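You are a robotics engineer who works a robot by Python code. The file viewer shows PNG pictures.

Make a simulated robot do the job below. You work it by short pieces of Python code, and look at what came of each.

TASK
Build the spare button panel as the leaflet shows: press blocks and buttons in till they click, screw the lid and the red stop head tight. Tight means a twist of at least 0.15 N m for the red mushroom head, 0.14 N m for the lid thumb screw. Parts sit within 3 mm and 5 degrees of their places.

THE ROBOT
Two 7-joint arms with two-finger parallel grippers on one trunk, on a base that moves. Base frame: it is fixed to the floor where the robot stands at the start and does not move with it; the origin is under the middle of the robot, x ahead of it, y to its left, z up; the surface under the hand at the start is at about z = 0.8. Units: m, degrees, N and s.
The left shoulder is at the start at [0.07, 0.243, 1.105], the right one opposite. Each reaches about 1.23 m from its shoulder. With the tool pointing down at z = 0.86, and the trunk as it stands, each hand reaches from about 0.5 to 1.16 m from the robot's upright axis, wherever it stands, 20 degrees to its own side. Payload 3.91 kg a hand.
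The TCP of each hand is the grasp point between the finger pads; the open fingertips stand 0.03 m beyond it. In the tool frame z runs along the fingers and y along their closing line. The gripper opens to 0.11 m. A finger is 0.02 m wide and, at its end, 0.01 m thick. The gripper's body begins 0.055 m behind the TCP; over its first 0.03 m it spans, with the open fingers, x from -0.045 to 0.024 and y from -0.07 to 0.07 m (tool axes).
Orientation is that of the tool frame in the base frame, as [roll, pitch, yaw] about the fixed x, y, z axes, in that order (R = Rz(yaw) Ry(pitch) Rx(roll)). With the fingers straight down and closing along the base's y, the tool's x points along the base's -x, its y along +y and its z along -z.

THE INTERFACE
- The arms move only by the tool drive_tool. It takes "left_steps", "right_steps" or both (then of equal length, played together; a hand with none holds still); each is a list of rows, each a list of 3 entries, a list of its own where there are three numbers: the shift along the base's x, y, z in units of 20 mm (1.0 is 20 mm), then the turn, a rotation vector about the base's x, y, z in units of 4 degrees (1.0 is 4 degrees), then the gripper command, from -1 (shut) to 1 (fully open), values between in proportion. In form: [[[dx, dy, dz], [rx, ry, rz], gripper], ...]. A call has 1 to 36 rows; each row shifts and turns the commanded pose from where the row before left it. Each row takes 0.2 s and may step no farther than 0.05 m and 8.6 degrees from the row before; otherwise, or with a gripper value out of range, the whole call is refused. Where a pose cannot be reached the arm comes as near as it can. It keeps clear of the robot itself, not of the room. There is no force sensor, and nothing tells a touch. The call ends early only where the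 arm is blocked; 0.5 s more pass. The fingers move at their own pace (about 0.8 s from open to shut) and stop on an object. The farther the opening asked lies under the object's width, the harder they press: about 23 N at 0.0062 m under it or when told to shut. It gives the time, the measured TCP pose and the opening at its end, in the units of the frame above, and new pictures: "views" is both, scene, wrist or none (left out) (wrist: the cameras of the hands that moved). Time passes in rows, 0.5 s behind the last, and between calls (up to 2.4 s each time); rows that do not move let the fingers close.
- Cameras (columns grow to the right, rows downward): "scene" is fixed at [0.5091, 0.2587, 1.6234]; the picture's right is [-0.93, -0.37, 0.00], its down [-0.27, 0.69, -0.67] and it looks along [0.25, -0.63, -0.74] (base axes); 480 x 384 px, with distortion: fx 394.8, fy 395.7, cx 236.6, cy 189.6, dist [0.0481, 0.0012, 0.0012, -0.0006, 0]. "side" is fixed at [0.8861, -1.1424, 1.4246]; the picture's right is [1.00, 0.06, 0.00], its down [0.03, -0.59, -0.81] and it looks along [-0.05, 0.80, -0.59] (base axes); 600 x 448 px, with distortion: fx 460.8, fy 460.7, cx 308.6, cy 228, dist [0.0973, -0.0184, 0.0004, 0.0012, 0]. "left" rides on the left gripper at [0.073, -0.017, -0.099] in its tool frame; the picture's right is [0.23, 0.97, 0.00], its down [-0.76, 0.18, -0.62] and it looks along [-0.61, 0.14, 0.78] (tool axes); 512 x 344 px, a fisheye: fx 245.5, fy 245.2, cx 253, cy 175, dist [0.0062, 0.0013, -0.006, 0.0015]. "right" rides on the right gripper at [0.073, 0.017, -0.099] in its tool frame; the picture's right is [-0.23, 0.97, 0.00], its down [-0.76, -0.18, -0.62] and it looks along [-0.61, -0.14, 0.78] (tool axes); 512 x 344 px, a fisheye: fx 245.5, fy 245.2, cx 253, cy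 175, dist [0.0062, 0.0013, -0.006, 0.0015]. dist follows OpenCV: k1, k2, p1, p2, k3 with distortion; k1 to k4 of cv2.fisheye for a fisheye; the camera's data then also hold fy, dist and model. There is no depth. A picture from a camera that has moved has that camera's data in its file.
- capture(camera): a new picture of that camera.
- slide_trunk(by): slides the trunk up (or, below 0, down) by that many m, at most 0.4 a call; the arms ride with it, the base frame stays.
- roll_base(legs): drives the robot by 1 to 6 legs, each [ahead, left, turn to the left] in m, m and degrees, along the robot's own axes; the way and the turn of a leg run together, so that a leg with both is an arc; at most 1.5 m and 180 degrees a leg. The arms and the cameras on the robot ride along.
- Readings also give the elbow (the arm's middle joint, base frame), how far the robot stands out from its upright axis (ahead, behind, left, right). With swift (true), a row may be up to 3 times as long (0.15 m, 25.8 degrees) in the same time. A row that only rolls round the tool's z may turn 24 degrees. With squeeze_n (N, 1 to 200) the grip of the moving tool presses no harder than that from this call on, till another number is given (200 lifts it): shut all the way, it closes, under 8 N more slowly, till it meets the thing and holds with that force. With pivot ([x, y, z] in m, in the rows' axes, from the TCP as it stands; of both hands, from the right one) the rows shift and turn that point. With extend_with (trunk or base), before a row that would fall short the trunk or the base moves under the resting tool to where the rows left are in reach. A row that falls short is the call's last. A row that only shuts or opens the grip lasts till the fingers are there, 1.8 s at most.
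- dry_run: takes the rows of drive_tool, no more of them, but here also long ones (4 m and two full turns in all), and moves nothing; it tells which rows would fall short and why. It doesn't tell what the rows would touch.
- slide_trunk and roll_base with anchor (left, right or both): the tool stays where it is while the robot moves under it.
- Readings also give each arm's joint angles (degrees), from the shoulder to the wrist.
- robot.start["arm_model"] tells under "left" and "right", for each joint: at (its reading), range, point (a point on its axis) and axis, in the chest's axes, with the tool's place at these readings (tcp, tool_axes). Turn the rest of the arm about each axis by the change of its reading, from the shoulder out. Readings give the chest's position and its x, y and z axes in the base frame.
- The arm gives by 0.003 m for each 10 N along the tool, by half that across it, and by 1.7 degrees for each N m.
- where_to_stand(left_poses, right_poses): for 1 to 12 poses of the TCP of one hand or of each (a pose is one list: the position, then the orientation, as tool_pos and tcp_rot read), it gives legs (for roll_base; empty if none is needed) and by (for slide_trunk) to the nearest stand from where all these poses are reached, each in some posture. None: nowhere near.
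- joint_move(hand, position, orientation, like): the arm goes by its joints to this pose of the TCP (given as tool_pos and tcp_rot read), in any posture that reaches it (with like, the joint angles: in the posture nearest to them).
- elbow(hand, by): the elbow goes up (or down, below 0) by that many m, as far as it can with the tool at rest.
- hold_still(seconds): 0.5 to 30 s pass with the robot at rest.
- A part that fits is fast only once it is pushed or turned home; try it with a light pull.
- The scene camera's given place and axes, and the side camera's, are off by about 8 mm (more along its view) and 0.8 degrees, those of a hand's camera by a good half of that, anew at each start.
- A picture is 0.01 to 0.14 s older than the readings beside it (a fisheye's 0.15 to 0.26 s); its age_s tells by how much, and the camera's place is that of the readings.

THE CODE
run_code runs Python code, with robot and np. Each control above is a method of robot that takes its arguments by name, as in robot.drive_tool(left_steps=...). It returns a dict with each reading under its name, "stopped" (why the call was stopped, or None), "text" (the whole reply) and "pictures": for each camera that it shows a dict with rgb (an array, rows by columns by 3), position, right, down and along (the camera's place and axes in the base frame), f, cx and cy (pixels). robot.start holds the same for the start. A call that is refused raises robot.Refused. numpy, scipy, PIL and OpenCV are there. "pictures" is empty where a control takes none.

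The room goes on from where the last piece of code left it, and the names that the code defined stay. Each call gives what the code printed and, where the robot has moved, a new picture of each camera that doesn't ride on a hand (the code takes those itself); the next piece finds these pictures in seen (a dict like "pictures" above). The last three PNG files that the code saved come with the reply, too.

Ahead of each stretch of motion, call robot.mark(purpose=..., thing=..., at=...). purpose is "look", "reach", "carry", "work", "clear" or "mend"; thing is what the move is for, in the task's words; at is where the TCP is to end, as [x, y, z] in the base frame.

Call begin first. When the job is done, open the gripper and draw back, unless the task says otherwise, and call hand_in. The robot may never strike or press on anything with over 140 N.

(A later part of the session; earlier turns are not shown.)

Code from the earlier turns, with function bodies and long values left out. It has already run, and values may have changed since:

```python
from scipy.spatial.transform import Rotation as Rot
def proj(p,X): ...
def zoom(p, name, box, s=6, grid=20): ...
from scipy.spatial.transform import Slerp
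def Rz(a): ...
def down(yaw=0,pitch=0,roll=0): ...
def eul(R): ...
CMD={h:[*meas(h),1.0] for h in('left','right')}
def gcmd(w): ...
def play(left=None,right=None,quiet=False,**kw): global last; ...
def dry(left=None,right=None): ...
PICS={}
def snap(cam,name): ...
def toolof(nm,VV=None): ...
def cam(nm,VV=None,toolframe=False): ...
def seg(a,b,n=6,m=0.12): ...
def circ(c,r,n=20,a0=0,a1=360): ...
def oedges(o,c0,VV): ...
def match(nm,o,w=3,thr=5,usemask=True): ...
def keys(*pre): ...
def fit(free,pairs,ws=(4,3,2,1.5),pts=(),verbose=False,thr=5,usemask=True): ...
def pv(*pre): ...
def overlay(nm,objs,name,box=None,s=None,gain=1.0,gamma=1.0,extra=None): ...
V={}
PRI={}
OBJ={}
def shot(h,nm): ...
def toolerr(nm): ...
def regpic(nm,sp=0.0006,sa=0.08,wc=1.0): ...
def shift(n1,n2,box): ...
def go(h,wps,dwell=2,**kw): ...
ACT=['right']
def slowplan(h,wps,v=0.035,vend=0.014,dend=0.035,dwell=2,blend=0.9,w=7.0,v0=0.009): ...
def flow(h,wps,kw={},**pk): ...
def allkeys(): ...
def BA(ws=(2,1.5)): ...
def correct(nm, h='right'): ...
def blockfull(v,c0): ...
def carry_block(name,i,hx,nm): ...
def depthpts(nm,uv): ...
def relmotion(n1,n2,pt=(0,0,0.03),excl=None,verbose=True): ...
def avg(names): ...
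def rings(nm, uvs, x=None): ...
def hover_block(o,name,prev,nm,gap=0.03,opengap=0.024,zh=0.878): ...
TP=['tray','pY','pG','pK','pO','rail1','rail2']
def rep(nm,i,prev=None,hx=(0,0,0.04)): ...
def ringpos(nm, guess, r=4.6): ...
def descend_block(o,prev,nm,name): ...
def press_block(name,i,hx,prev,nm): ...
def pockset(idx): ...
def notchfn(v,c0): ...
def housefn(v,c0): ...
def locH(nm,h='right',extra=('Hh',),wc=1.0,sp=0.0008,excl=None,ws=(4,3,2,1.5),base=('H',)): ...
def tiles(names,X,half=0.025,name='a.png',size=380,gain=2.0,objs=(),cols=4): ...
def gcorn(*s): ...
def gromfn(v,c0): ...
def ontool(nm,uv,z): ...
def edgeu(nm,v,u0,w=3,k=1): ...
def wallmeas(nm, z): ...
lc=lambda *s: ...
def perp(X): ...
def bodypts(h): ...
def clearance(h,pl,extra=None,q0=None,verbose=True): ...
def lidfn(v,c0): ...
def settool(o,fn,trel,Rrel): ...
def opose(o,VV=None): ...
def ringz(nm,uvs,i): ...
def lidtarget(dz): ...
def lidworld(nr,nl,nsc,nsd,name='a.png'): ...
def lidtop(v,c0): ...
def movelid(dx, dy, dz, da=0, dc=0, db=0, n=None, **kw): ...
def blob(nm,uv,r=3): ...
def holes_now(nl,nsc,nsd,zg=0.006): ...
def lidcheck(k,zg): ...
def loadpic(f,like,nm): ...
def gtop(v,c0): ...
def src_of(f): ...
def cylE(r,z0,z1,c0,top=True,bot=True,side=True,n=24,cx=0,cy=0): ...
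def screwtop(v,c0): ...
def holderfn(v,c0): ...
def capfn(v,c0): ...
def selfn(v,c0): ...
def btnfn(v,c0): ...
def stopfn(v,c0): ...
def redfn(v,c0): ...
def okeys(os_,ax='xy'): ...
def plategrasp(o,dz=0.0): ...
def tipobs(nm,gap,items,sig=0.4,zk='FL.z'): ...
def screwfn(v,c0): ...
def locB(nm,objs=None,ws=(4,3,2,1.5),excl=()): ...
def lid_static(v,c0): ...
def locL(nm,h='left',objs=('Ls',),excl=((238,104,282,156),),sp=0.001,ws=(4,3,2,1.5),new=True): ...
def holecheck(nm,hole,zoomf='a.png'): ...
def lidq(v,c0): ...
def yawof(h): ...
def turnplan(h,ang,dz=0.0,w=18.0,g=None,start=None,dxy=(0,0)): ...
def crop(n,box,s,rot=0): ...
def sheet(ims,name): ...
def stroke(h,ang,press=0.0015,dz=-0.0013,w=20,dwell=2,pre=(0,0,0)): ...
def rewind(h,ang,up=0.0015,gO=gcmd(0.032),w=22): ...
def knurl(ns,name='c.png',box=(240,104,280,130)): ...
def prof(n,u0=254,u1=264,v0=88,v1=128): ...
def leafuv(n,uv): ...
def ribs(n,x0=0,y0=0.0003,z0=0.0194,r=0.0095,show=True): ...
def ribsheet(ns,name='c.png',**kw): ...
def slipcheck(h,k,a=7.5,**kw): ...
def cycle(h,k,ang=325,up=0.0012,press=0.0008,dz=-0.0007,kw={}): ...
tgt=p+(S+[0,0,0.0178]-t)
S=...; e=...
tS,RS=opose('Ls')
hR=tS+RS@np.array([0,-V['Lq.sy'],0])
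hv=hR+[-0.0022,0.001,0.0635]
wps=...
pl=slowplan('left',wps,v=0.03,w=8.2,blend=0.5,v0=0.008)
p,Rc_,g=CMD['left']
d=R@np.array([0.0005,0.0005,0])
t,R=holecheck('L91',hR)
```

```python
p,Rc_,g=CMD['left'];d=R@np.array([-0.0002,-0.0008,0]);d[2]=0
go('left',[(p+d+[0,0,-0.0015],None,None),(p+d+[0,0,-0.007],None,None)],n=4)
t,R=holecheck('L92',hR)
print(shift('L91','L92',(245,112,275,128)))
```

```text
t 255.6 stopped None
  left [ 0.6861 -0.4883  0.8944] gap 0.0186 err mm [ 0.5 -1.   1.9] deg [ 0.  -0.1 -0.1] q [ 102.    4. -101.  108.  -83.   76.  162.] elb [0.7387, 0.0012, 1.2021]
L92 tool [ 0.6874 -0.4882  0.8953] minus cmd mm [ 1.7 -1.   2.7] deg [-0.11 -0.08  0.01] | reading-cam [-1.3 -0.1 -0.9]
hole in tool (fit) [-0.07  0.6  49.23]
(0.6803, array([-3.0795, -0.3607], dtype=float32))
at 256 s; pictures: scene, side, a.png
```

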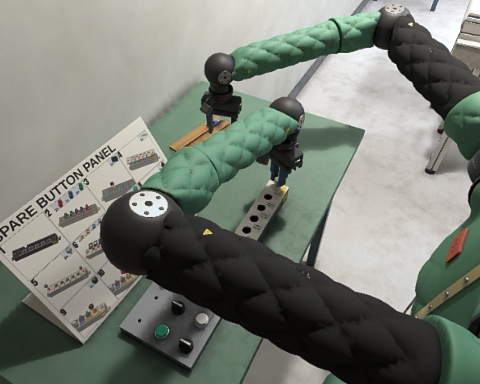

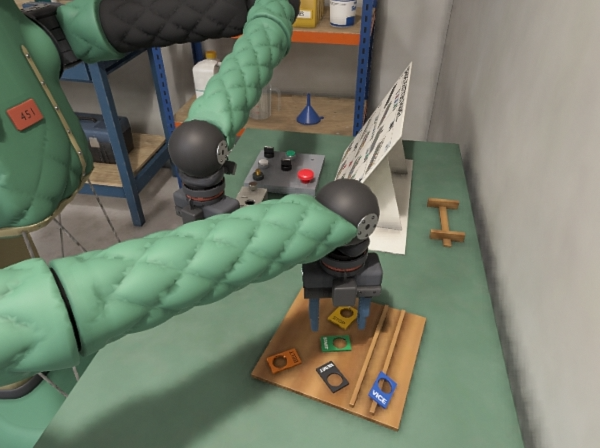

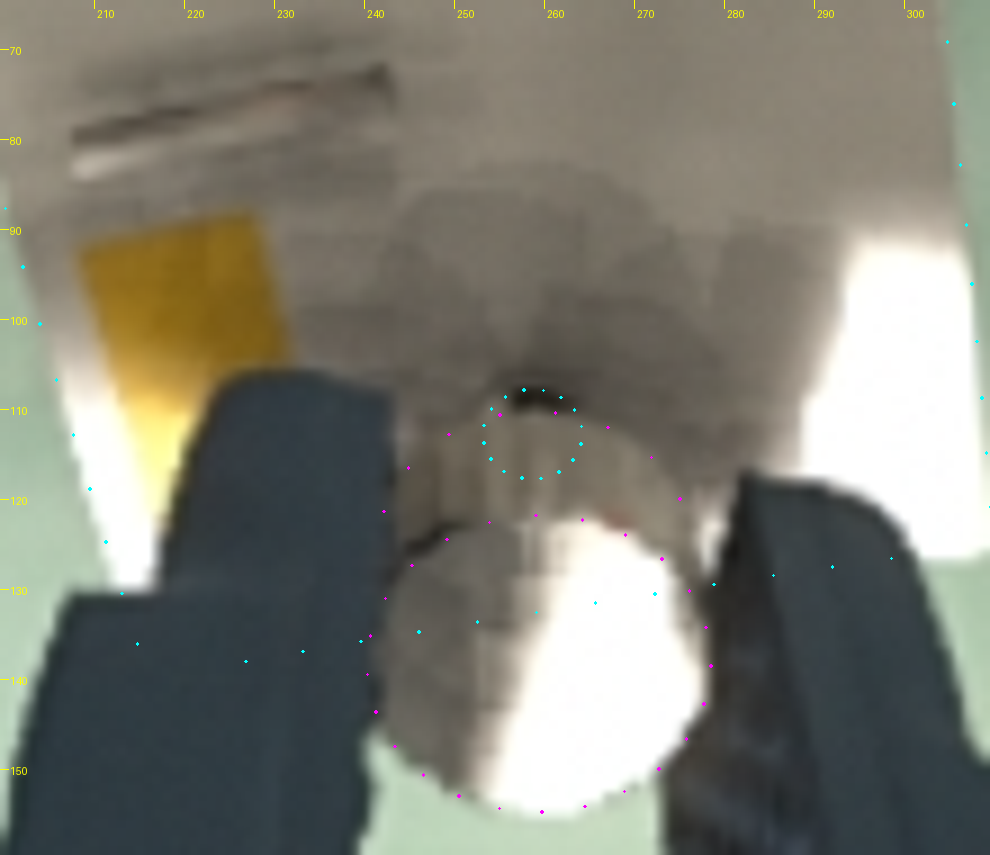

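```python
p,Rc_,g=CMD['left']
robot.mark(purpose='work',thing='lid thumb screw',at=[float(x) for x in p+[0,0,-0.012]])
go('left',[(p+R@np.array([0.0002,0.0002,0])+[0,0,-0.012],None,None)],n=4)
t,R=locL('L93',sp=0.003);print(np.round((hR-t)@R*1e3,2))
if 0.0375<((hR-t)@R)[2]<0.042:
    pl=turnplan('left',-325,-0.0005,w=20);clearance('left',pl);play(left=pl,quiet=True)
    rewind('left',325,up=0.002)
    t,R=locL('L94',sp=0.003);print(np.round((hR-t)@R*1e3,2))
    overlay('L94',['Ls','Sh'],'a.png',(200,65,310,160),8,gamma=1.0)
```

```text
t 256.9 stopped None
  left [ 0.6868 -0.4888  0.8846] gap 0.0186 err mm [ 0.9 -1.6  4.1] deg [ 0.  -0.1 -0.1] q [ 101.    4. -102.  108.  -83.   76.  162.] elb [0.7421, -0.0006, 1.1973]
L93 tool [ 0.6882 -0.4886  0.8864] minus cmd mm [ 2.3 -1.4  5.8] deg [-0.07 -0.09 -0.05] | reading-cam [-1.4 -0.2 -1.8]
[-0.21 -0.25 40.31]
min hand-leaflet 0.167 hand-wall 0.416 forearm axis-leaflet 0.281 lowest 0.850 elbow z 1.136 ikerr 0.0000 [  94.    5.  -96.  108.  -88.   83. -162.]
t 265.0 stopped None
  left [ 0.6878 -0.4876  0.8834] gap 0.0328 err mm [ 1.9 -0.4  1.4] deg [-0.   0.4  0.4] q [ 101.    4. -102.  107.  -83.   76.  162.] elb [0.7431, 0.0012, 1.1953]
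L94 tool [ 0.6876 -0.4886  0.8853] minus cmd mm [ 1.7 -1.4  3.2] deg [-0.06  0.31  0.32] | reading-cam [ 0.2  1.  -1.9]
[ 0.22  0.52 39.22]
at 265 s; pictures: scene, side, a.png
```

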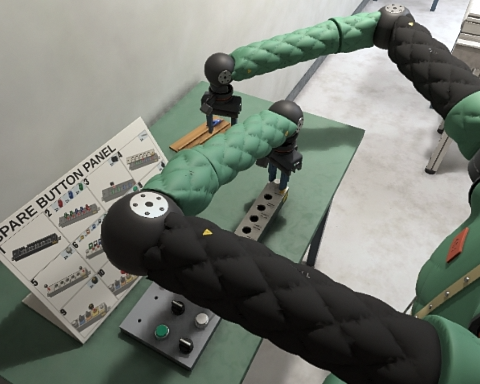

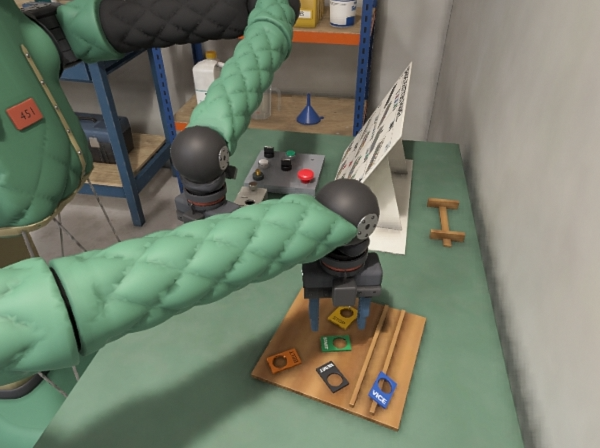

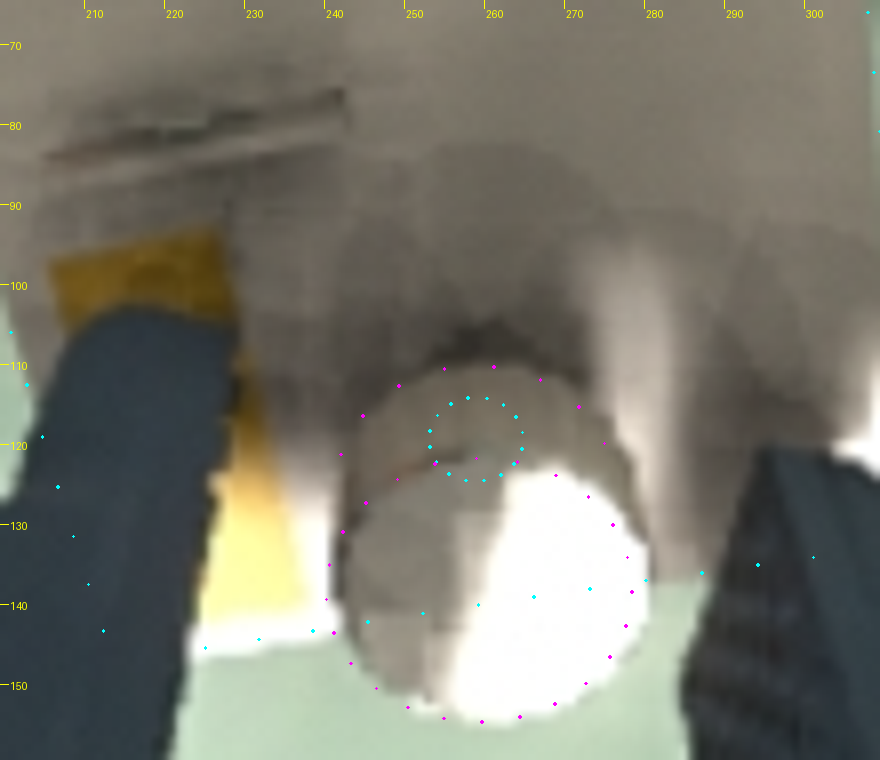

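```python
robot.mark(purpose='work',thing='lid thumb screw',at=[float(x) for x in CMD['left'][0]+[0,0,-0.003]])
for i in range(2):
    stroke('left',325,press=0.0008,dz=-0.0009,dwell=0);rewind('left',325,up=0.0008)
t,R=locL('L95',sp=0.003);print(np.round((hR-t)@R*1e3,2))
stroke('left',317.5,press=0.0008,dz=-0.0009);slipcheck('left','L96',x0=0,z0=0.0175)
sheet([crop(n,(215,75,305,170),6) for n in('L94','L95','L96b')],'a.png')
```

```text
t 270.0 stopped None
  left [ 0.6874 -0.4883  0.8838] gap 0.0184 err mm [ 1.5 -1.1  3.5] deg [ 0.2 -0.1  0.2] q [  94.    5.  -96.  108.  -88.   84. -162.] elb [0.7513, 0.0105, 1.1342]
t 274.4 stopped None
  left [ 0.6865 -0.4882  0.8847] gap 0.0318 err mm [ 0.6 -1.   3.6] deg [-0.  -0.   0.4] q [ 102.    4. -102.  108.  -83.   76.  163.] elb [0.7448, 0.0018, 1.1983]
t 279.4 stopped None
  left [ 0.6878 -0.4877  0.8831] gap 0.0188 err mm [ 1.9 -0.5  3.7] deg [-0.3 -0.   0.3] q [  94.    5.  -96.  108.  -89.   84. -162.] elb [0.7511, 0.0097, 1.1309]
t 283.8 stopped None
  left [ 0.6886 -0.4861  0.8844] gap 0.0317 err mm [2.7 1.1 4.2] deg [0.2 0.2 0.1] q [ 101.    4. -102.  108.  -83.   76.  162.] elb [0.7426, 0.0003, 1.193]
L95 tool [ 0.6875 -0.4882  0.8851] minus cmd mm [ 1.6 -1.1  4.9] deg [0.2  0.1  0.09] | reading-cam [ 1.1  2.1 -0.7]
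[-0.23  0.71 39.06]
t 288.8 stopped None
  left [ 0.6876 -0.4883  0.8826] gap 0.0188 err mm [ 1.7 -1.1  4.1] deg [-0.1 -0.1 -0.1] q [  94.    5.  -96.  108.  -88.   84. -155.] elb [0.7504, 0.0121, 1.1315]
t 289.5 stopped None
  left [ 0.6876 -0.4883  0.8826] gap 0.0188 err mm [ 1.7 -1.1  4.1] deg [-0.1 -0.2 -0.1] q [  94.    5.  -96.  108.  -88.   83. -162.] elb [0.7488, 0.0104, 1.1376]
L96a rib phase 11.6 deg amp 0.044
L96b rib phase 11.6 deg amp 0.039
at 290 s; pictures: scene, side, c.png, a.png
```

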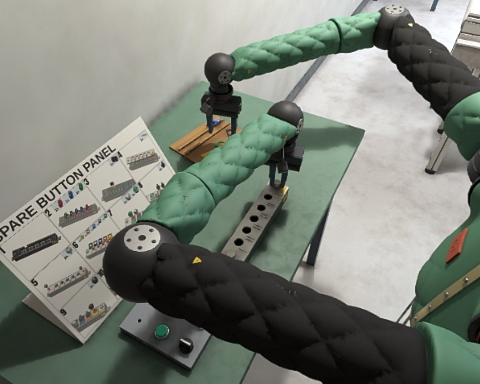

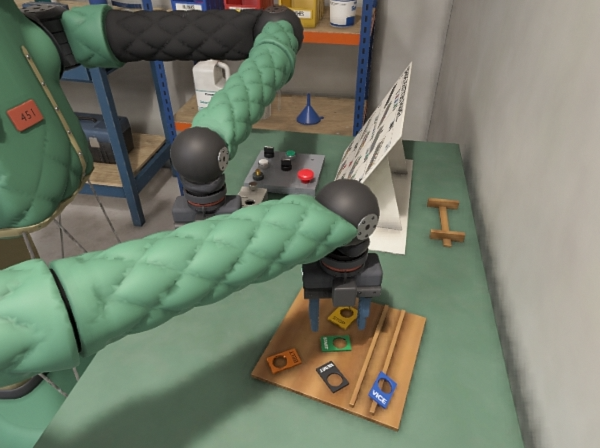

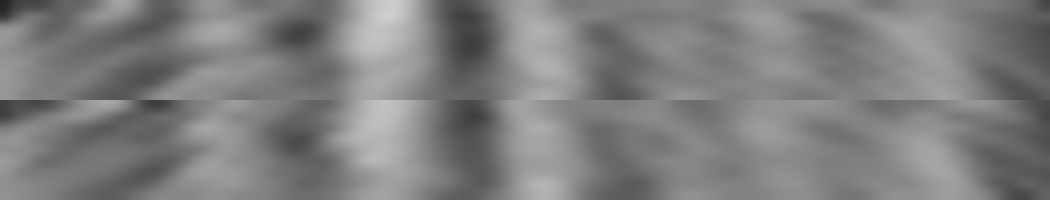

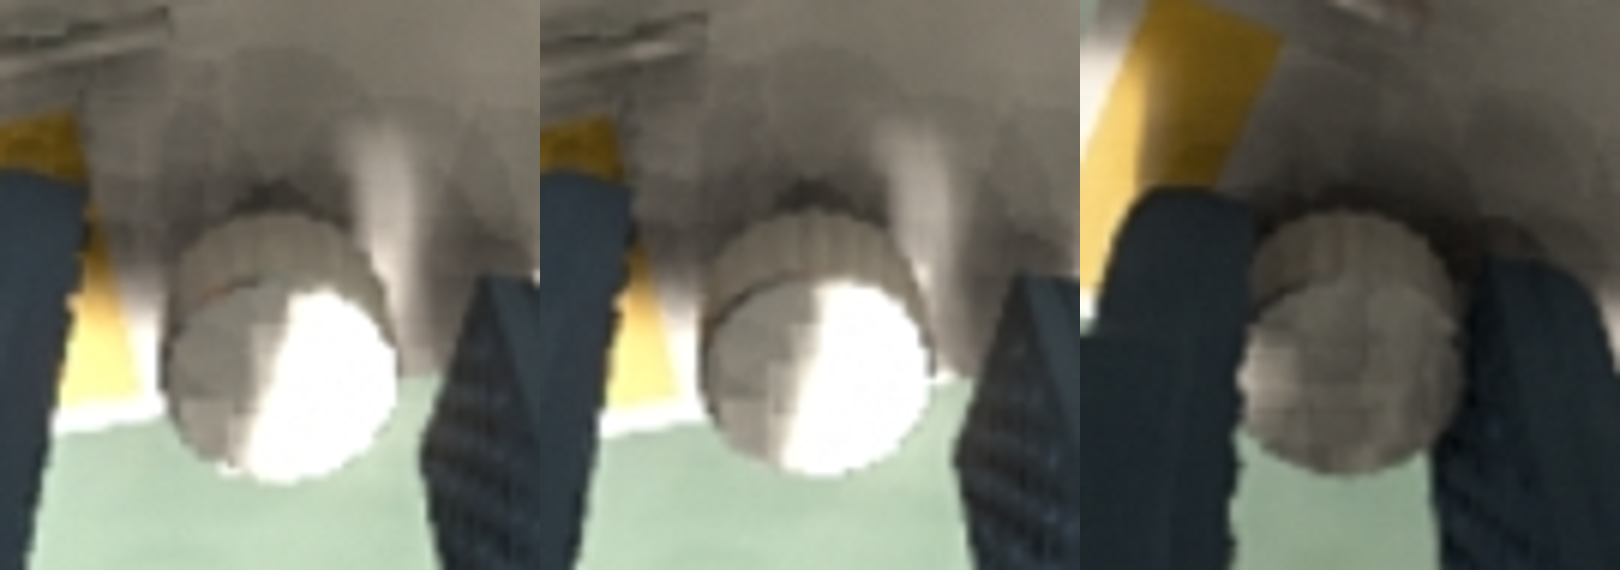

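```python
rewind('left',325,up=0.0012)
stroke('left',225,press=0.0004,dz=-0.0004);slipcheck('left','L97',x0=0,z0=0.018)
sheet([crop(n,(215,75,305,170),6) for n in('L97a','L97b')],'a.png');print(yawof('left'))
```

```text
t 294.2 stopped None
  left [ 0.6878 -0.4877  0.8812] gap 0.0317 err mm [ 1.9 -0.5  1.5] deg [0.  0.2 0.2] q [ 101.    4. -102.  108.  -83.   76.  162.] elb [0.7424, -0.0005, 1.1968]
t 298.4 stopped None
  left [ 0.6869 -0.4872  0.8828] gap 0.0185 err mm [ 1.  -0.   3.9] deg [ 0.  -0.1 -0.1] q [ 95.   5. -97. 108. -88.  82. -62.] elb [0.7504, 0.0064, 1.1441]
t 299.1 stopped None
  left [ 0.6864 -0.4872  0.8829] gap 0.0186 err mm [ 0.5 -0.   4. ] deg [-0.1 -0.   0.2] q [ 95.   5. -97. 108. -88.  82. -69.] elb [0.7457, 0.0083, 1.1405]
L97a rib phase 1.0 deg amp 0.061
L97b rib phase 10.2 deg amp 0.032
7.4999999999999725
at 299 s; pictures: scene, side, c.png, a.png
```

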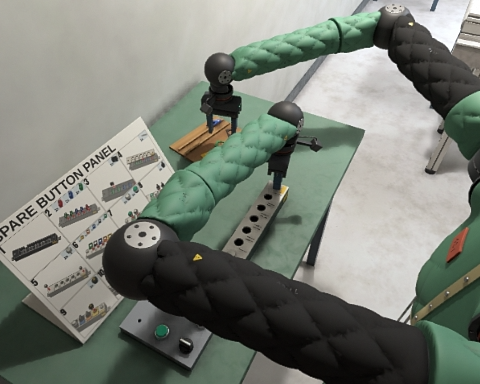

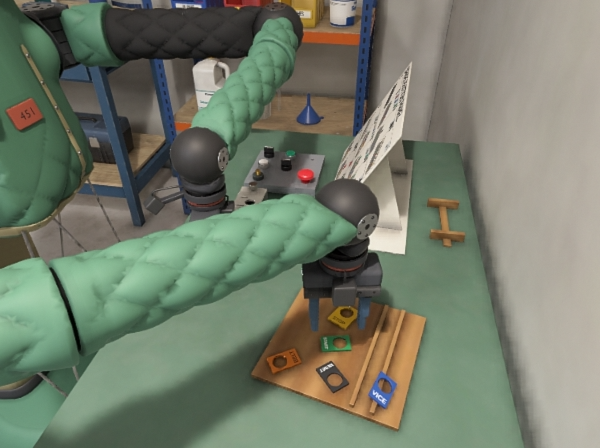

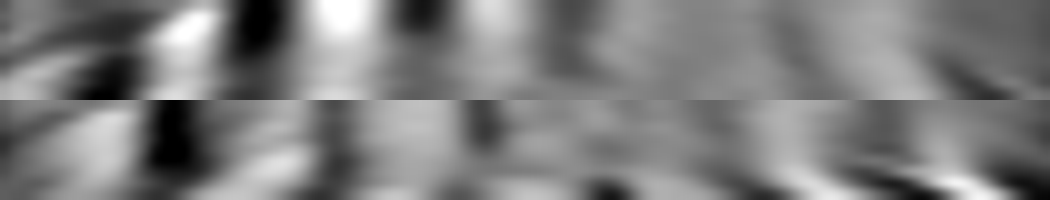

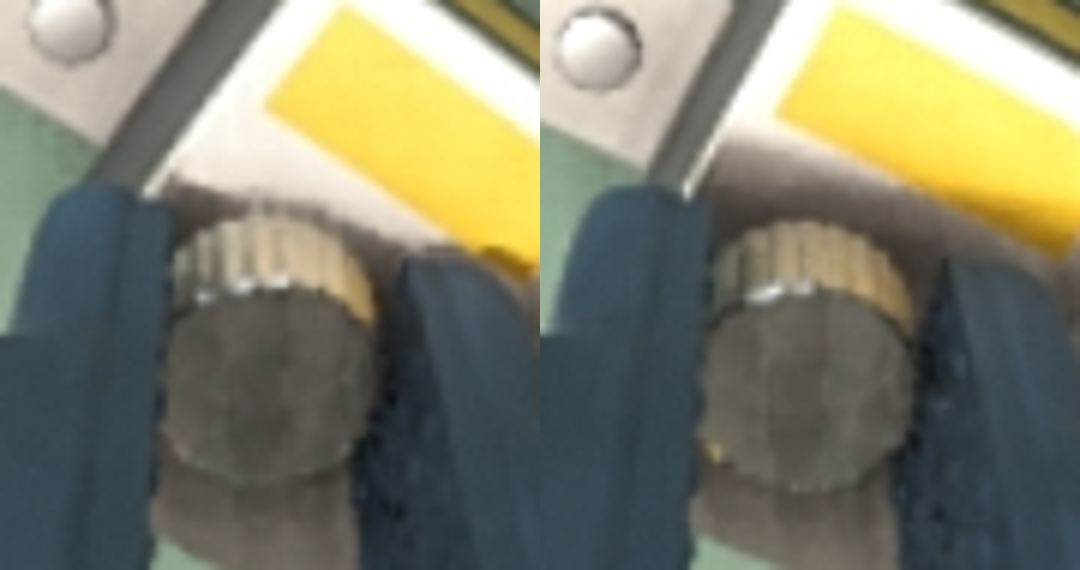

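```python
print(opose('pG')[0],V['Z.tray'],[k for k in V if k.startswith('P') and not k.startswith('P_')],keys('pG'));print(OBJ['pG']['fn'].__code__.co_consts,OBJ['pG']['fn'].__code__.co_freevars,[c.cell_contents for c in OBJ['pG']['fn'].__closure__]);print(TP)
pv('P');pv('Z');pv('pG','pK','pO','pY')
shot('right','R98')
def locT(nm,o,objs=None,new=True,ws=(4,3,2,1.5)):
    if new: snap('right',nm)
    regpic(nm);PICS[nm]['excl']=[]
    for s in 'xyz': PRI['P_%s.%s'%(nm,s)]=(V['P_%s.%s'%(nm,s)],0.0015)
    fit(keys('P_'+nm),[(nm,x) for x in (objs or TP)],ws=ws,thr=3);toolerr(nm)
    if o: 
        fit([o+'.x',o+'.y',o+'.c'],[(nm,o)],ws=(2,1.5,1.5),thr=3);pv(o)
    return toolof(nm)
t,R=locT('R98','pG',new=False)
overlay('R98',TP,'a.png',(100,0,460,240),4,gamma=0.8)
```

```text
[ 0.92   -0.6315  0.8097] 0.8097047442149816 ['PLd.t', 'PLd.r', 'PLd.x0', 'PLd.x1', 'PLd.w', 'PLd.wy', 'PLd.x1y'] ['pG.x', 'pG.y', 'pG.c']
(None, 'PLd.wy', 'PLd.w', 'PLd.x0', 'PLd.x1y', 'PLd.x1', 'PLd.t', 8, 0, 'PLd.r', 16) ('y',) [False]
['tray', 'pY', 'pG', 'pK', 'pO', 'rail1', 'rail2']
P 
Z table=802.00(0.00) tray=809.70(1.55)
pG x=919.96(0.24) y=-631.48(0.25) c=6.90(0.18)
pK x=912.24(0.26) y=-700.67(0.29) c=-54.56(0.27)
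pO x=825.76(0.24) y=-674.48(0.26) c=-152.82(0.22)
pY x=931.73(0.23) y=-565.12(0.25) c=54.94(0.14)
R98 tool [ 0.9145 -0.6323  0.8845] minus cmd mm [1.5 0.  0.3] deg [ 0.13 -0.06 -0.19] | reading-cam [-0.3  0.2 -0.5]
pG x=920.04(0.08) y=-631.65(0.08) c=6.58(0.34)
at 299 s; pictures: a.png
```

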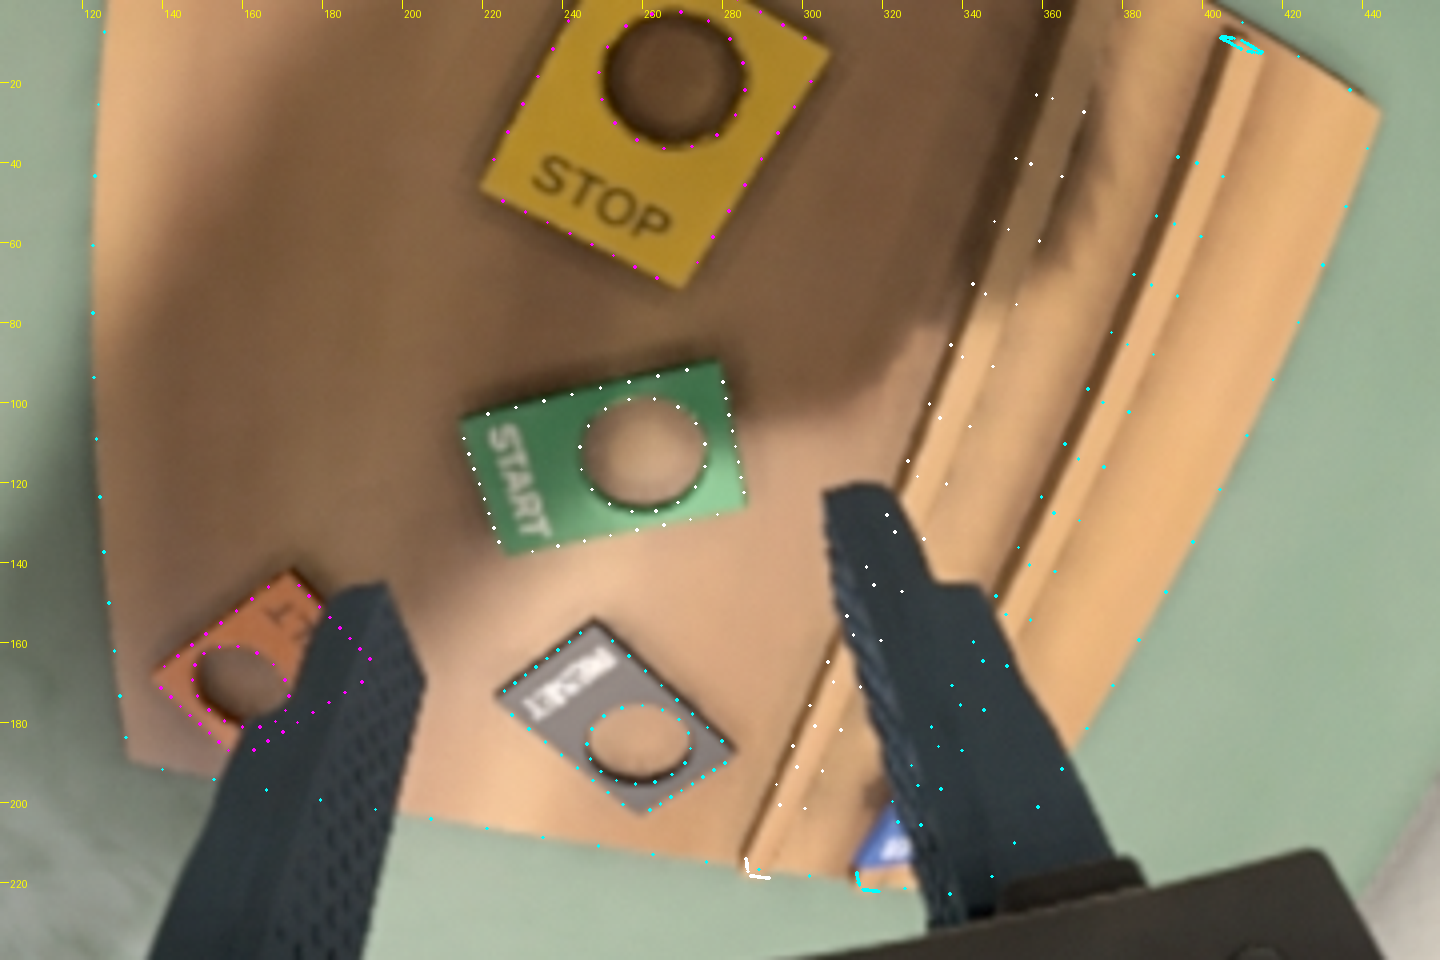

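```python
pv('PLd');ACT[:]=['left','right']
p,Rc_,g=CMD['left'];gO=gcmd(0.044)
pB=opose('bGr')[0]+[0,0,V['Bt.h']+0.0295+0.022]+[-0.0012,0.0015,0]
pre=[(p+[0,0,0.001],Rc_,gO),(p+[0,0,0.003],Rc_,gO)]
old=list(CMD['left']);CMD['left']=list(pre[-1])
pl=slowplan('left',[(p+[0,0,0.06],down(12),gO),((p+pB)/2+[0,0,0.06],down(48),gO),(pB+[0,0,0.03],down(80),gO),(pB,down(83.6),gO)],v=0.04,w=8.2,blend=0.7)
CMD['left']=old;plL=pre+pl;print(len(plL));clearance('left',plL)
def plate_descent(o,nm,extra=0.0012):
    t,R=toolof(nm);pg,Rg=plategrasp(o);p,Rc_,g=CMD['right']
    ey=Rot.from_matrix(R@Rc_.T).as_rotvec(degrees=True)[2]
    return p+(pg-t)-[0,0,extra],Rz(-ey)@Rg
print(Rz(90))
pg,Rg=plate_descent('pG','R98');print(pg,eul(Rg))
plR=slowplan('right',[(pg,Rg,gcmd(0.058))],v=0.012,vend=0.005,dend=0.012)
plR=[CMD['right']]*(len(plL)-len(plR))+plR
robot.mark(purpose='reach',thing='green legend plate',at=[float(x) for x in pg])
play(left=plL,right=plR)
t,R=locT('R99','pG');print('tip above tray',t[2]-0.0295-V['Z.tray'],'plate centre in tool',np.round((plategrasp('pG')[0]-t)@R*1e3,2))
overlay('R99',TP,'a.png',(130,60,380,220),5,gamma=0.8)
```

```text
PLd t=3.86(0.06) r=11.53(0.03) x0=30.73(0.06) x1=16.83(0.06) w=14.73(0.03) wy=18.89(0.04) x1y=17.08(0.07)
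23
min hand-leaflet 0.097 hand-wall 0.411 forearm axis-leaflet 0.265 lowest 0.850 elbow z 1.141 ikerr 0.0000 [  98.   56. -101.  123.  -89.   84.  -30.]
[[ 0. -1.  0.]
 [ 1.  0.  0.]
 [ 0.  0.  1.]]
[ 0.9116 -0.6325  0.8377] [180.       0.      96.7659]
t 303.9 stopped None
  left [ 0.7855 -0.0125  0.8939] gap 0.0437 err mm [0.3 1.  5.1] deg [-0.1  0.2  0.3] q [  98.   56. -102.  122.  -89.   83.  -30.] elb [0.5476, 0.4307, 1.1449]
  right [ 0.9144 -0.6319  0.8388] gap 0.0584 err mm [2.8 0.6 1.1] deg [-0.2 -0.   0. ] q [  94.   59. -103.  101.  -90.   80.  -55.] elb [0.5118, -0.9257, 1.1175]
R99 tool [ 0.9144 -0.6313  0.8388] minus cmd mm [2.8 1.2 1.1] deg [-0.09 -0.24 -0.11] | reading-cam [ 0.  -0.6  0. ]
pG x=920.10(0.07) y=-631.70(0.07) c=6.80(0.29)
tip above tray -0.0004225526581462802 plate centre in tool [-1.07 -1.33 -0.43]
at 304 s; pictures: scene, side, a.png
```

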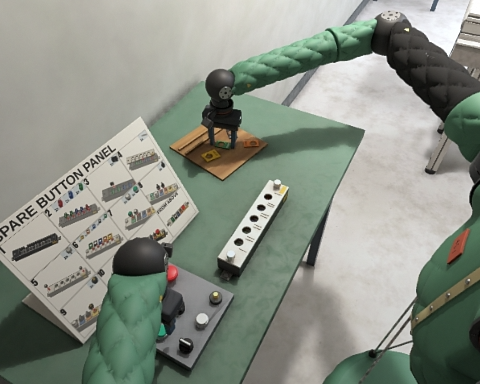

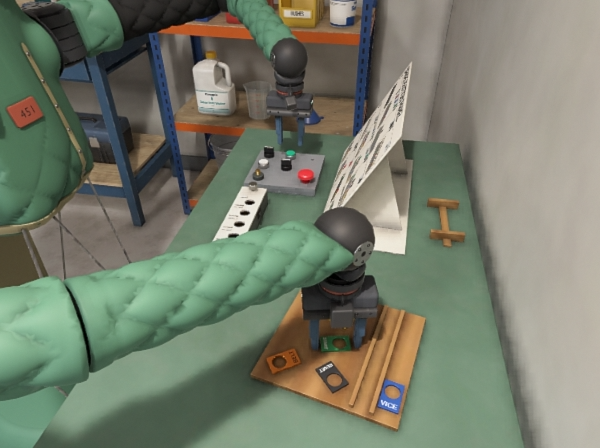

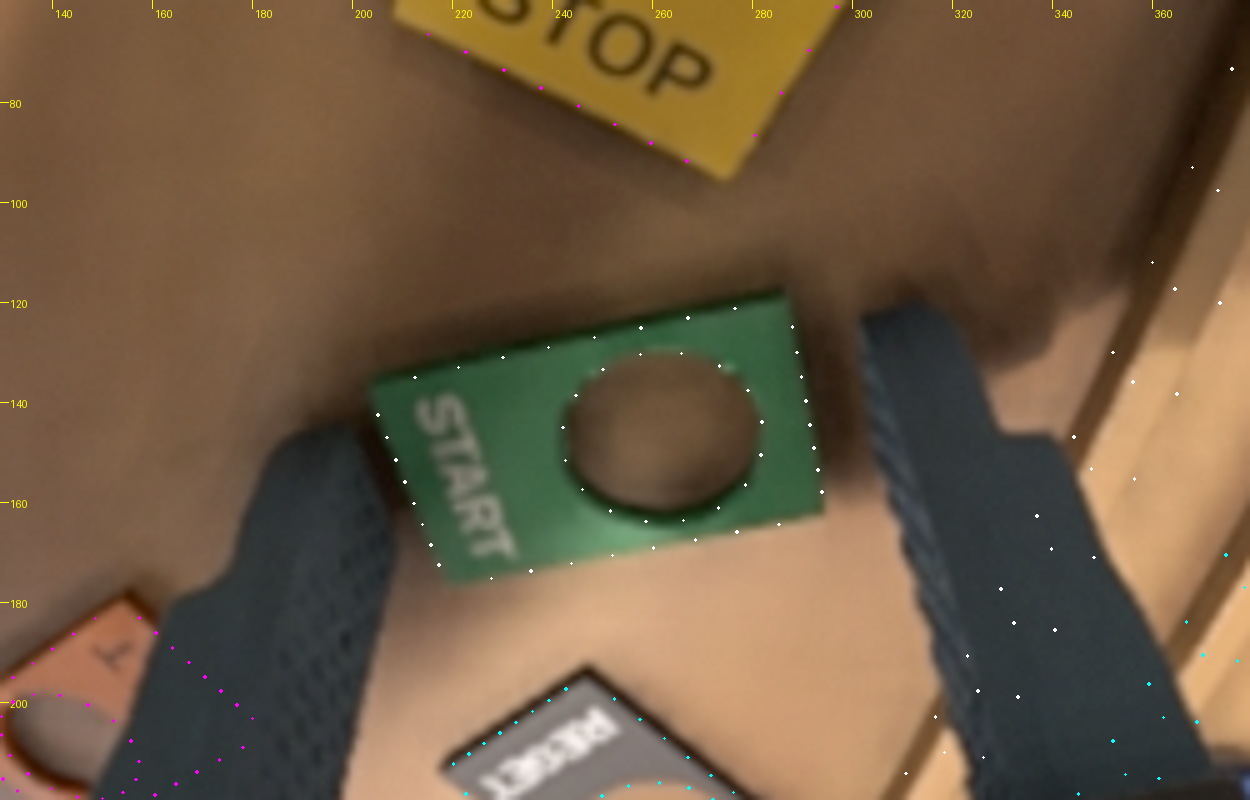

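```python
ACT[:]=['right']
p,Rc_,g=CMD['right'];p=p+[0,0,-0.0007]
play(right=[(p,Rc_,g)]+[(p,Rc_,-1)]*4)
t,R=locT('R100','pG',objs=[x for x in TP if x!='pG']);print('tip above tray',t[2]-0.0295-V['Z.tray'])
def platetop(y=False):
    def f(v,c0):
        w=v['PLd.wy' if y else 'PLd.w'];x0=-v['PLd.x0'];x1=v['PLd.x1y' if y else 'PLd.x1']
        return [seg((x0,s*w,0),(x1,s*w,0),14,0.06) for s in(1,-1)]+[circ((0,0,0),v['PLd.r'],28)]
    return f
def hold_plate(o,nm):
    t,R=toolof(nm);tp,Rp=opose(o);tp=tp+[0,0,V['PLd.t']]
    settool('Ph',platetop(o=='pY'),(tp-t)@R,R.T@Rp);pv('Ph')
hold_plate('pG','R100')
overlay('R100',['Ph'],'a.png',(170,90,340,200),7,gamma=0.8)
tiles(['sd90'],np.array([0.995,-0.735,0.812]),half=0.05,size=500,gain=1.0,name='b.png');snap('side','sd100');snap('scene','sc100')
tiles(['sd90','sd100','sc69','sc100'],np.array([0.995,-0.735,0.812]),half=0.05,size=450,gain=1.0,name='b.png')
```

```text
t 305.2 stopped None
  right [ 0.9135 -0.6315  0.8385] gap 0.0472 err mm [1.9 1.  1.5] deg [-0.1 -0.   0. ] q [  94.   59. -103.  101.  -90.   80.  -55.] elb [0.5118, -0.9257, 1.1175]
R100 tool [ 0.9139 -0.6314  0.8389] minus cmd mm [2.3 1.1 1.9] deg [ 0.   -0.25 -0.05] | reading-cam [-0.4 -0.1 -0.4]
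pG x=920.54(0.10) y=-631.71(0.07) c=6.68(0.33)
tip above tray -0.00031960579420398094
Ph x=-1.11(0.00) y=6.46(0.00) c=0.00(0.00) z=25.35(0.00) a=0.00(0.00) b=0.00(0.00)
at 305 s; pictures: scene, side, a.png, b.png
```

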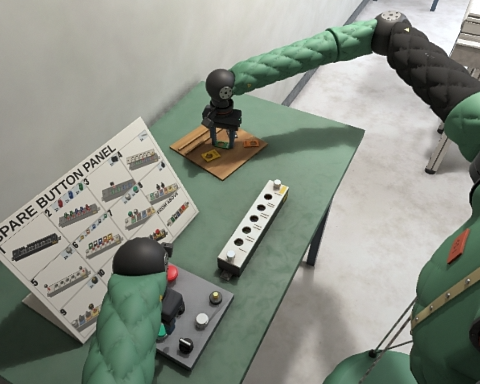

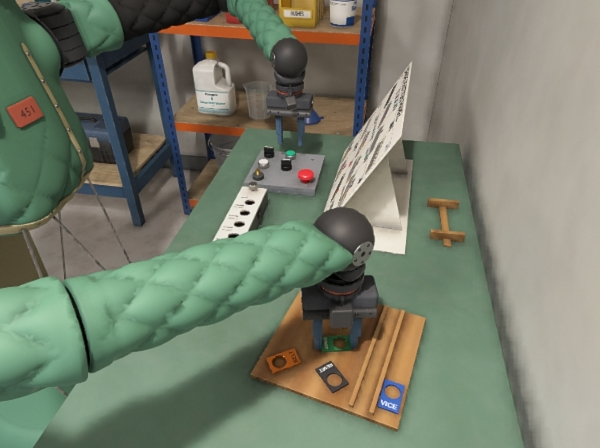

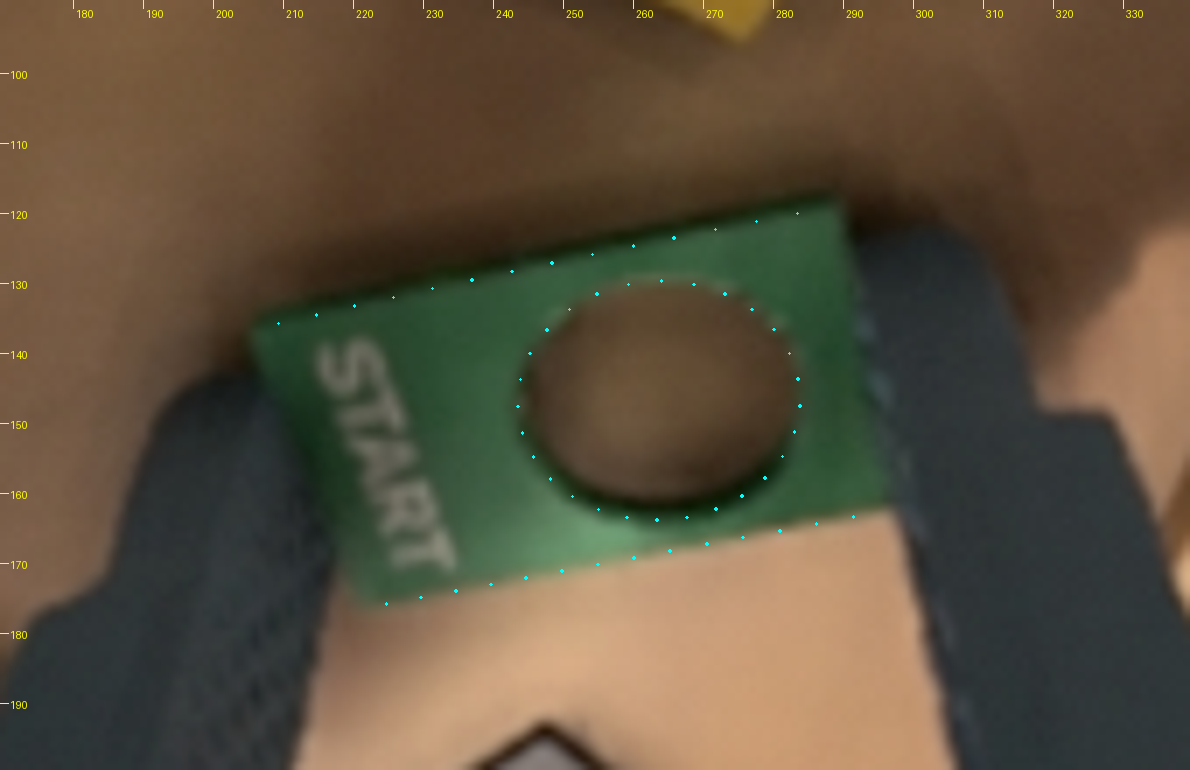

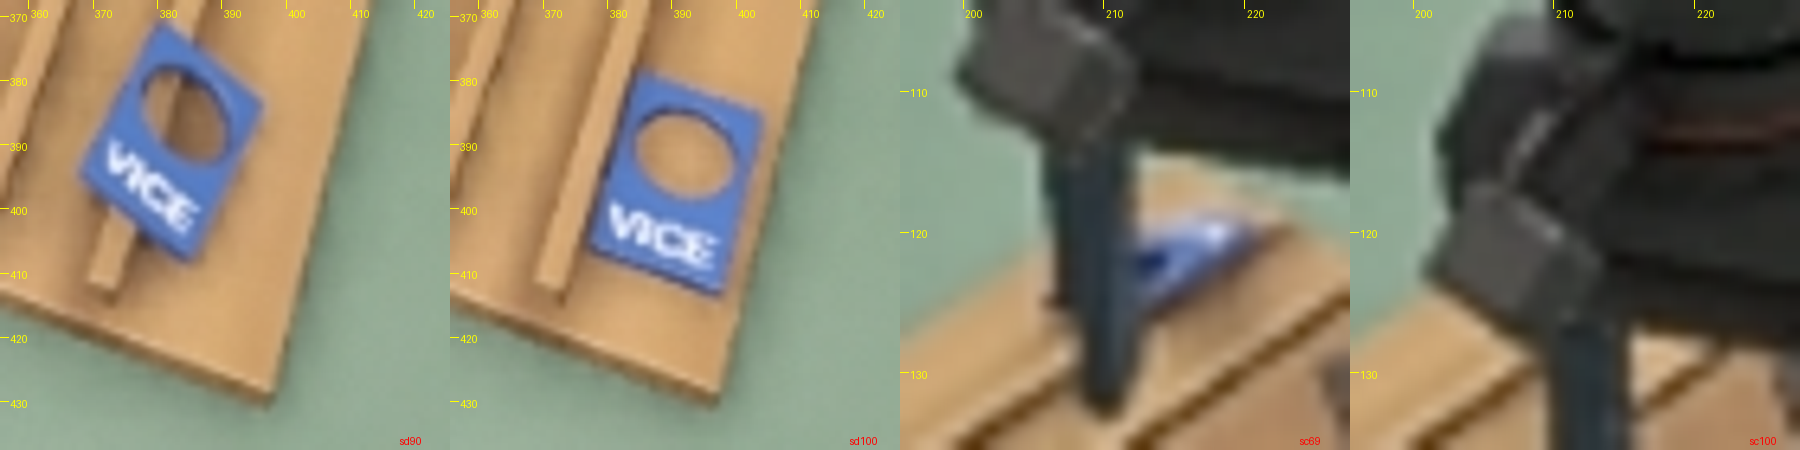

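```python
def holeH(i):
    tS,RS=opose('Ls');return tS+RS@np.array([V['Lq.hx'],V['Lq.y%d'%i],0]),RS
def platetarget(i,dz):
    c,RS=holeH(i);tl,Rl=opose('Ph');Rt=RS@Rl.T
    return c+[0,0,V['PLd.t']+dz]-Rt@tl,Rt
def carry_plate(i,name,off=(0.002,0,0),dz=0.007,lift=0.07,w=8.2):
    pT,RT=platetarget(i,dz);pT=pT-np.array(off);RT=down(np.degrees(np.arctan2(-RT[1,0],-RT[0,0])))
    p,Rc_,g=CMD['right'];sl=Slerp([0,1],Rot.from_matrix([Rc_,RT]))
    wps=[(p+[0,0,0.02],Rc_,-1),(p+(pT-p)*[0.08,0.08,0]+[0,0,lift],sl(0.1).as_matrix(),-1),(pT+(p-pT)*[0.08,0.08,0]+[0,0,0.028],sl(0.96).as_matrix(),-1),(pT,RT,-1)]
    pl=slowplan('right',wps,v=0.038,w=w,blend=0.7,v0=0.006,vend=0.012);print(len(pl));clearance('right',pl)
    robot.mark(purpose='carry',thing=name,at=[float(x) for x in pT]);return pl
def platecheck(nm,i,objs=('Ls',),f='a.png',refit=True):
    snap('right',nm);regpic(nm);c=cam(nm,toolframe=True)
    if refit:
        PICS[nm]['excl']=[];fit(['Ph.x','Ph.y','Ph.c'],[(nm,'Ph')],ws=(2,1.5),usemask=False,thr=3);pv('Ph')
    t,R=locL(nm,'right',objs=objs,excl=[(195,108,305,185)],sp=0.003,new=False)
    tl,Rl=opose('Ph');cH,RS=holeH(i);e=(t+R@tl-cH)@RS-[0,0,V['PLd.t']];a=Rot.from_matrix(RS.T@R@Rl).as_euler('xyz',degrees=True)
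    print('plate minus place, mm',np.round(e*1e3,2),'deg',np.round(a,2))
    overlay(nm,list(objs)+['Ph'],f,(150,20,370,235),5,gamma=0.85);return e,a
pl=carry_plate(1,'green legend plate');play(right=pl)
e,a=platecheck('R101',1)
```

```text
21
min hand-leaflet 0.076 hand-wall 0.217 forearm axis-leaflet 0.217 lowest 0.815 elbow z 1.121 ikerr 0.0000 [  97.   35. -100.  126.  -89.   82.    6.]
t 310.2 stopped None
  right [ 0.7104 -0.2712  0.8819] gap 0.0472 err mm [ 1.4  0.9 -0.3] deg [ 0.1 -0.   0.3] q [  96.   35. -100.  126.  -90.   82.    6.] elb [0.6636, -0.7661, 1.1468]
Ph x=-1.19(0.05) y=6.94(0.09) c=-0.28(0.28) z=25.35(0.00) a=0.00(0.00) b=0.00(0.00)
R101 tool [ 0.7108 -0.2726  0.8804] minus cmd mm [ 1.7 -0.5 -1.8] deg [0.12 0.06 0.35] | reading-cam [-0.4  1.4  1.5]
plate minus place, mm [ 0.13 -0.54  5.12] deg [0.14 0.32 0.07]
at 310 s; pictures: scene, side, a.png
```

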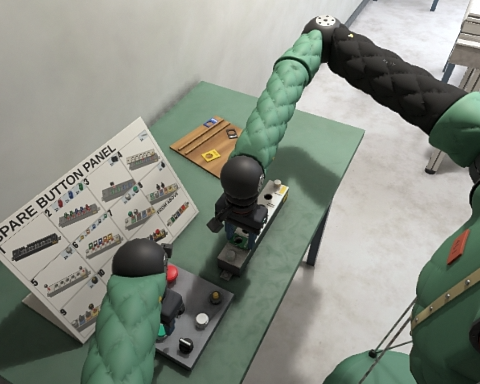

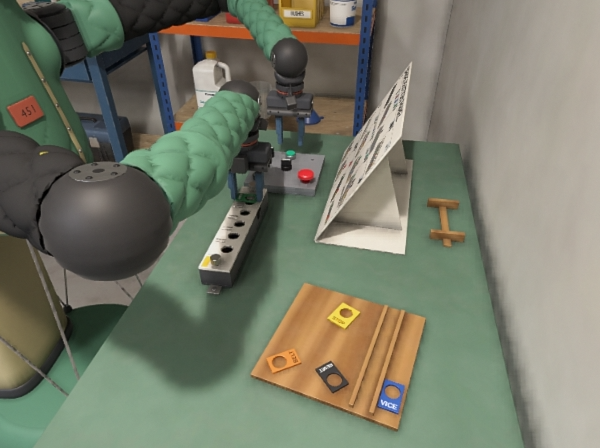

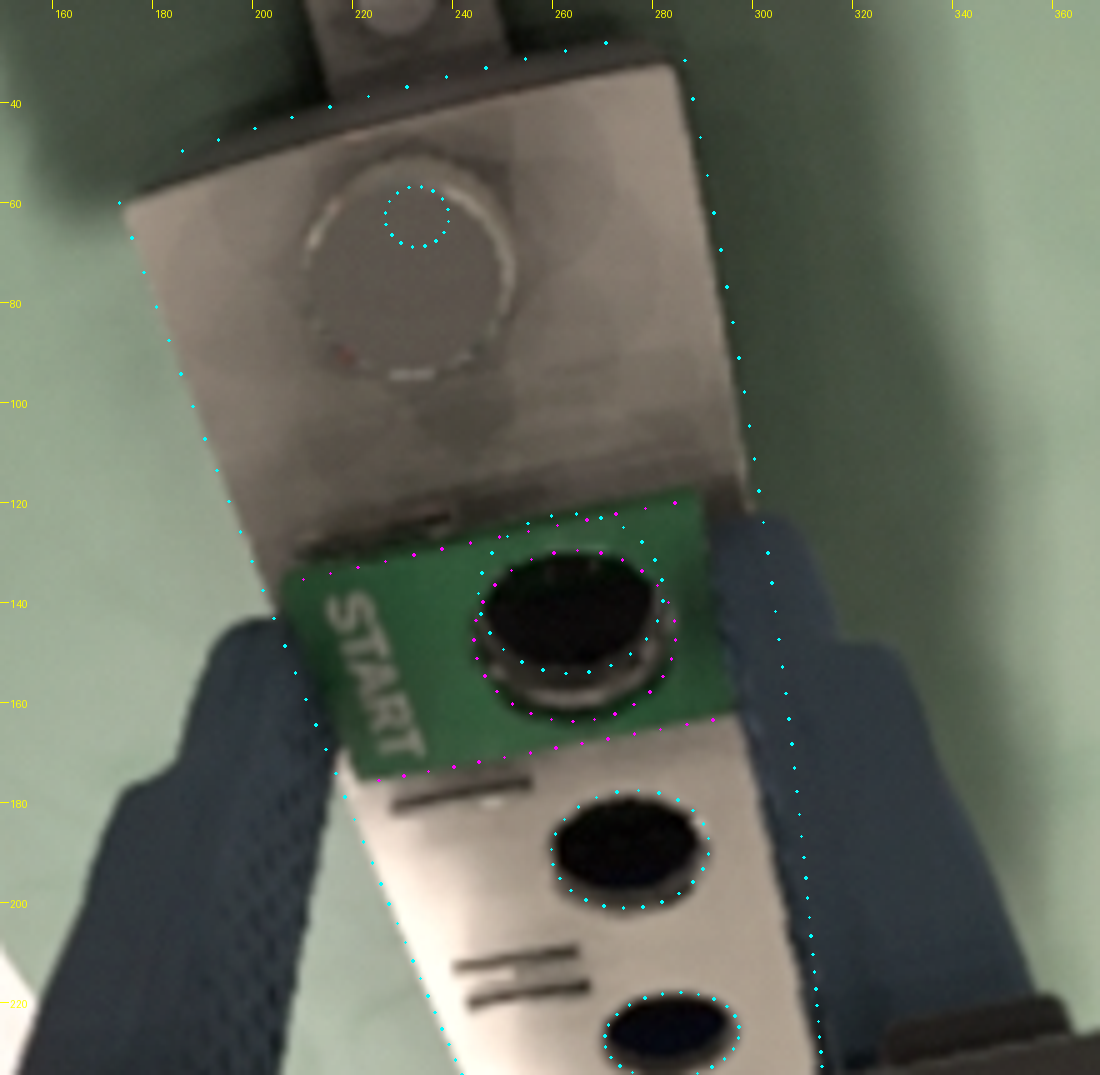

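```python
def resid(nm,o,w=2.0,thr=3,usemask=True):
    M=match(nm,o,w=w,thr=thr,usemask=usemask);c=cam(nm,toolframe=M['tf']);t,R=opose(o);X,_=oedges(o,M['c0'],V)[:2]
    r=((proj(c,X)-M['q'])*M['n']).sum(1)[M['ok']];return r
try: r=resid('R101','Ls');print(len(r),np.median(np.abs(r)))
except Exception as ex_: print(ex_)
def locL2(nm,h,objs=('Ls',),excl=(),dzs=(-0.002,0.0,0.002,0.004),sp=0.003,verbose=True):
    regpic(nm);PICS[nm]['excl']=list(excl);ks=keys('P_'+nm);v0={k:V[k] for k in ks};best=None
    for s in 'xyz': PRI['P_%s.%s'%(nm,s)]=(V['P_%s.%s'%(nm,s)],sp)
    for dz in dzs:
        V.update(v0);V['P_%s.z'%nm]+=dz
        fit(ks,[(nm,o) for o in objs],ws=(3,2,1.5,1.5),thr=3)
        r=np.concatenate([resid(nm,o) for o in objs]);s=np.exp(-(r/0.45)**2).sum()
        if verbose: print(dz,round(s,1),len(r),np.round(toolof(nm)[0]*1e3,1))
        if best is None or s>best[0]: best=(s,{k:V[k] for k in ks})
    V.update(best[1]);toolerr(nm);return toolof(nm)
t,R=locL2('R101','right',excl=[(195,108,305,185),(205,45,258,98)])
def platereport(nm,i,objs=('Ls',),f='a.png'):
    t,R=toolof(nm);tl,Rl=opose('Ph');cH,RS=holeH(i);e=(t+R@tl-cH)@RS-[0,0,V['PLd.t']];a=Rot.from_matrix(RS.T@R@Rl).as_euler('xyz',degrees=True)
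    print('plate minus place, mm',np.round(e*1e3,2),'deg',np.round(a,2))
    overlay(nm,list(objs)+['Ph'],f,(150,20,370,235),5,gamma=0.85);return e,a
e,a=platereport('R101',1)
```

```text
90 0.4142692182235924
-0.002 42.1 86 [ 711.  -272.1  880.8]
0.0 41.6 86 [ 711.  -272.1  880.9]
0.002 36.0 84 [ 711.5 -271.7  881.5]
0.004 44.3 85 [ 711.7 -272.7  884.1]
R101 tool [ 0.7117 -0.2727  0.8841] minus cmd mm [ 2.7 -0.6  1.8] deg [-0.04  0.01  0.41] | reading-cam [-1.3  1.5 -2.2]
plate minus place, mm [ 1.13 -0.58  8.8 ] deg [-0.02  0.26  0.13]
at 310 s; pictures: a.png
```

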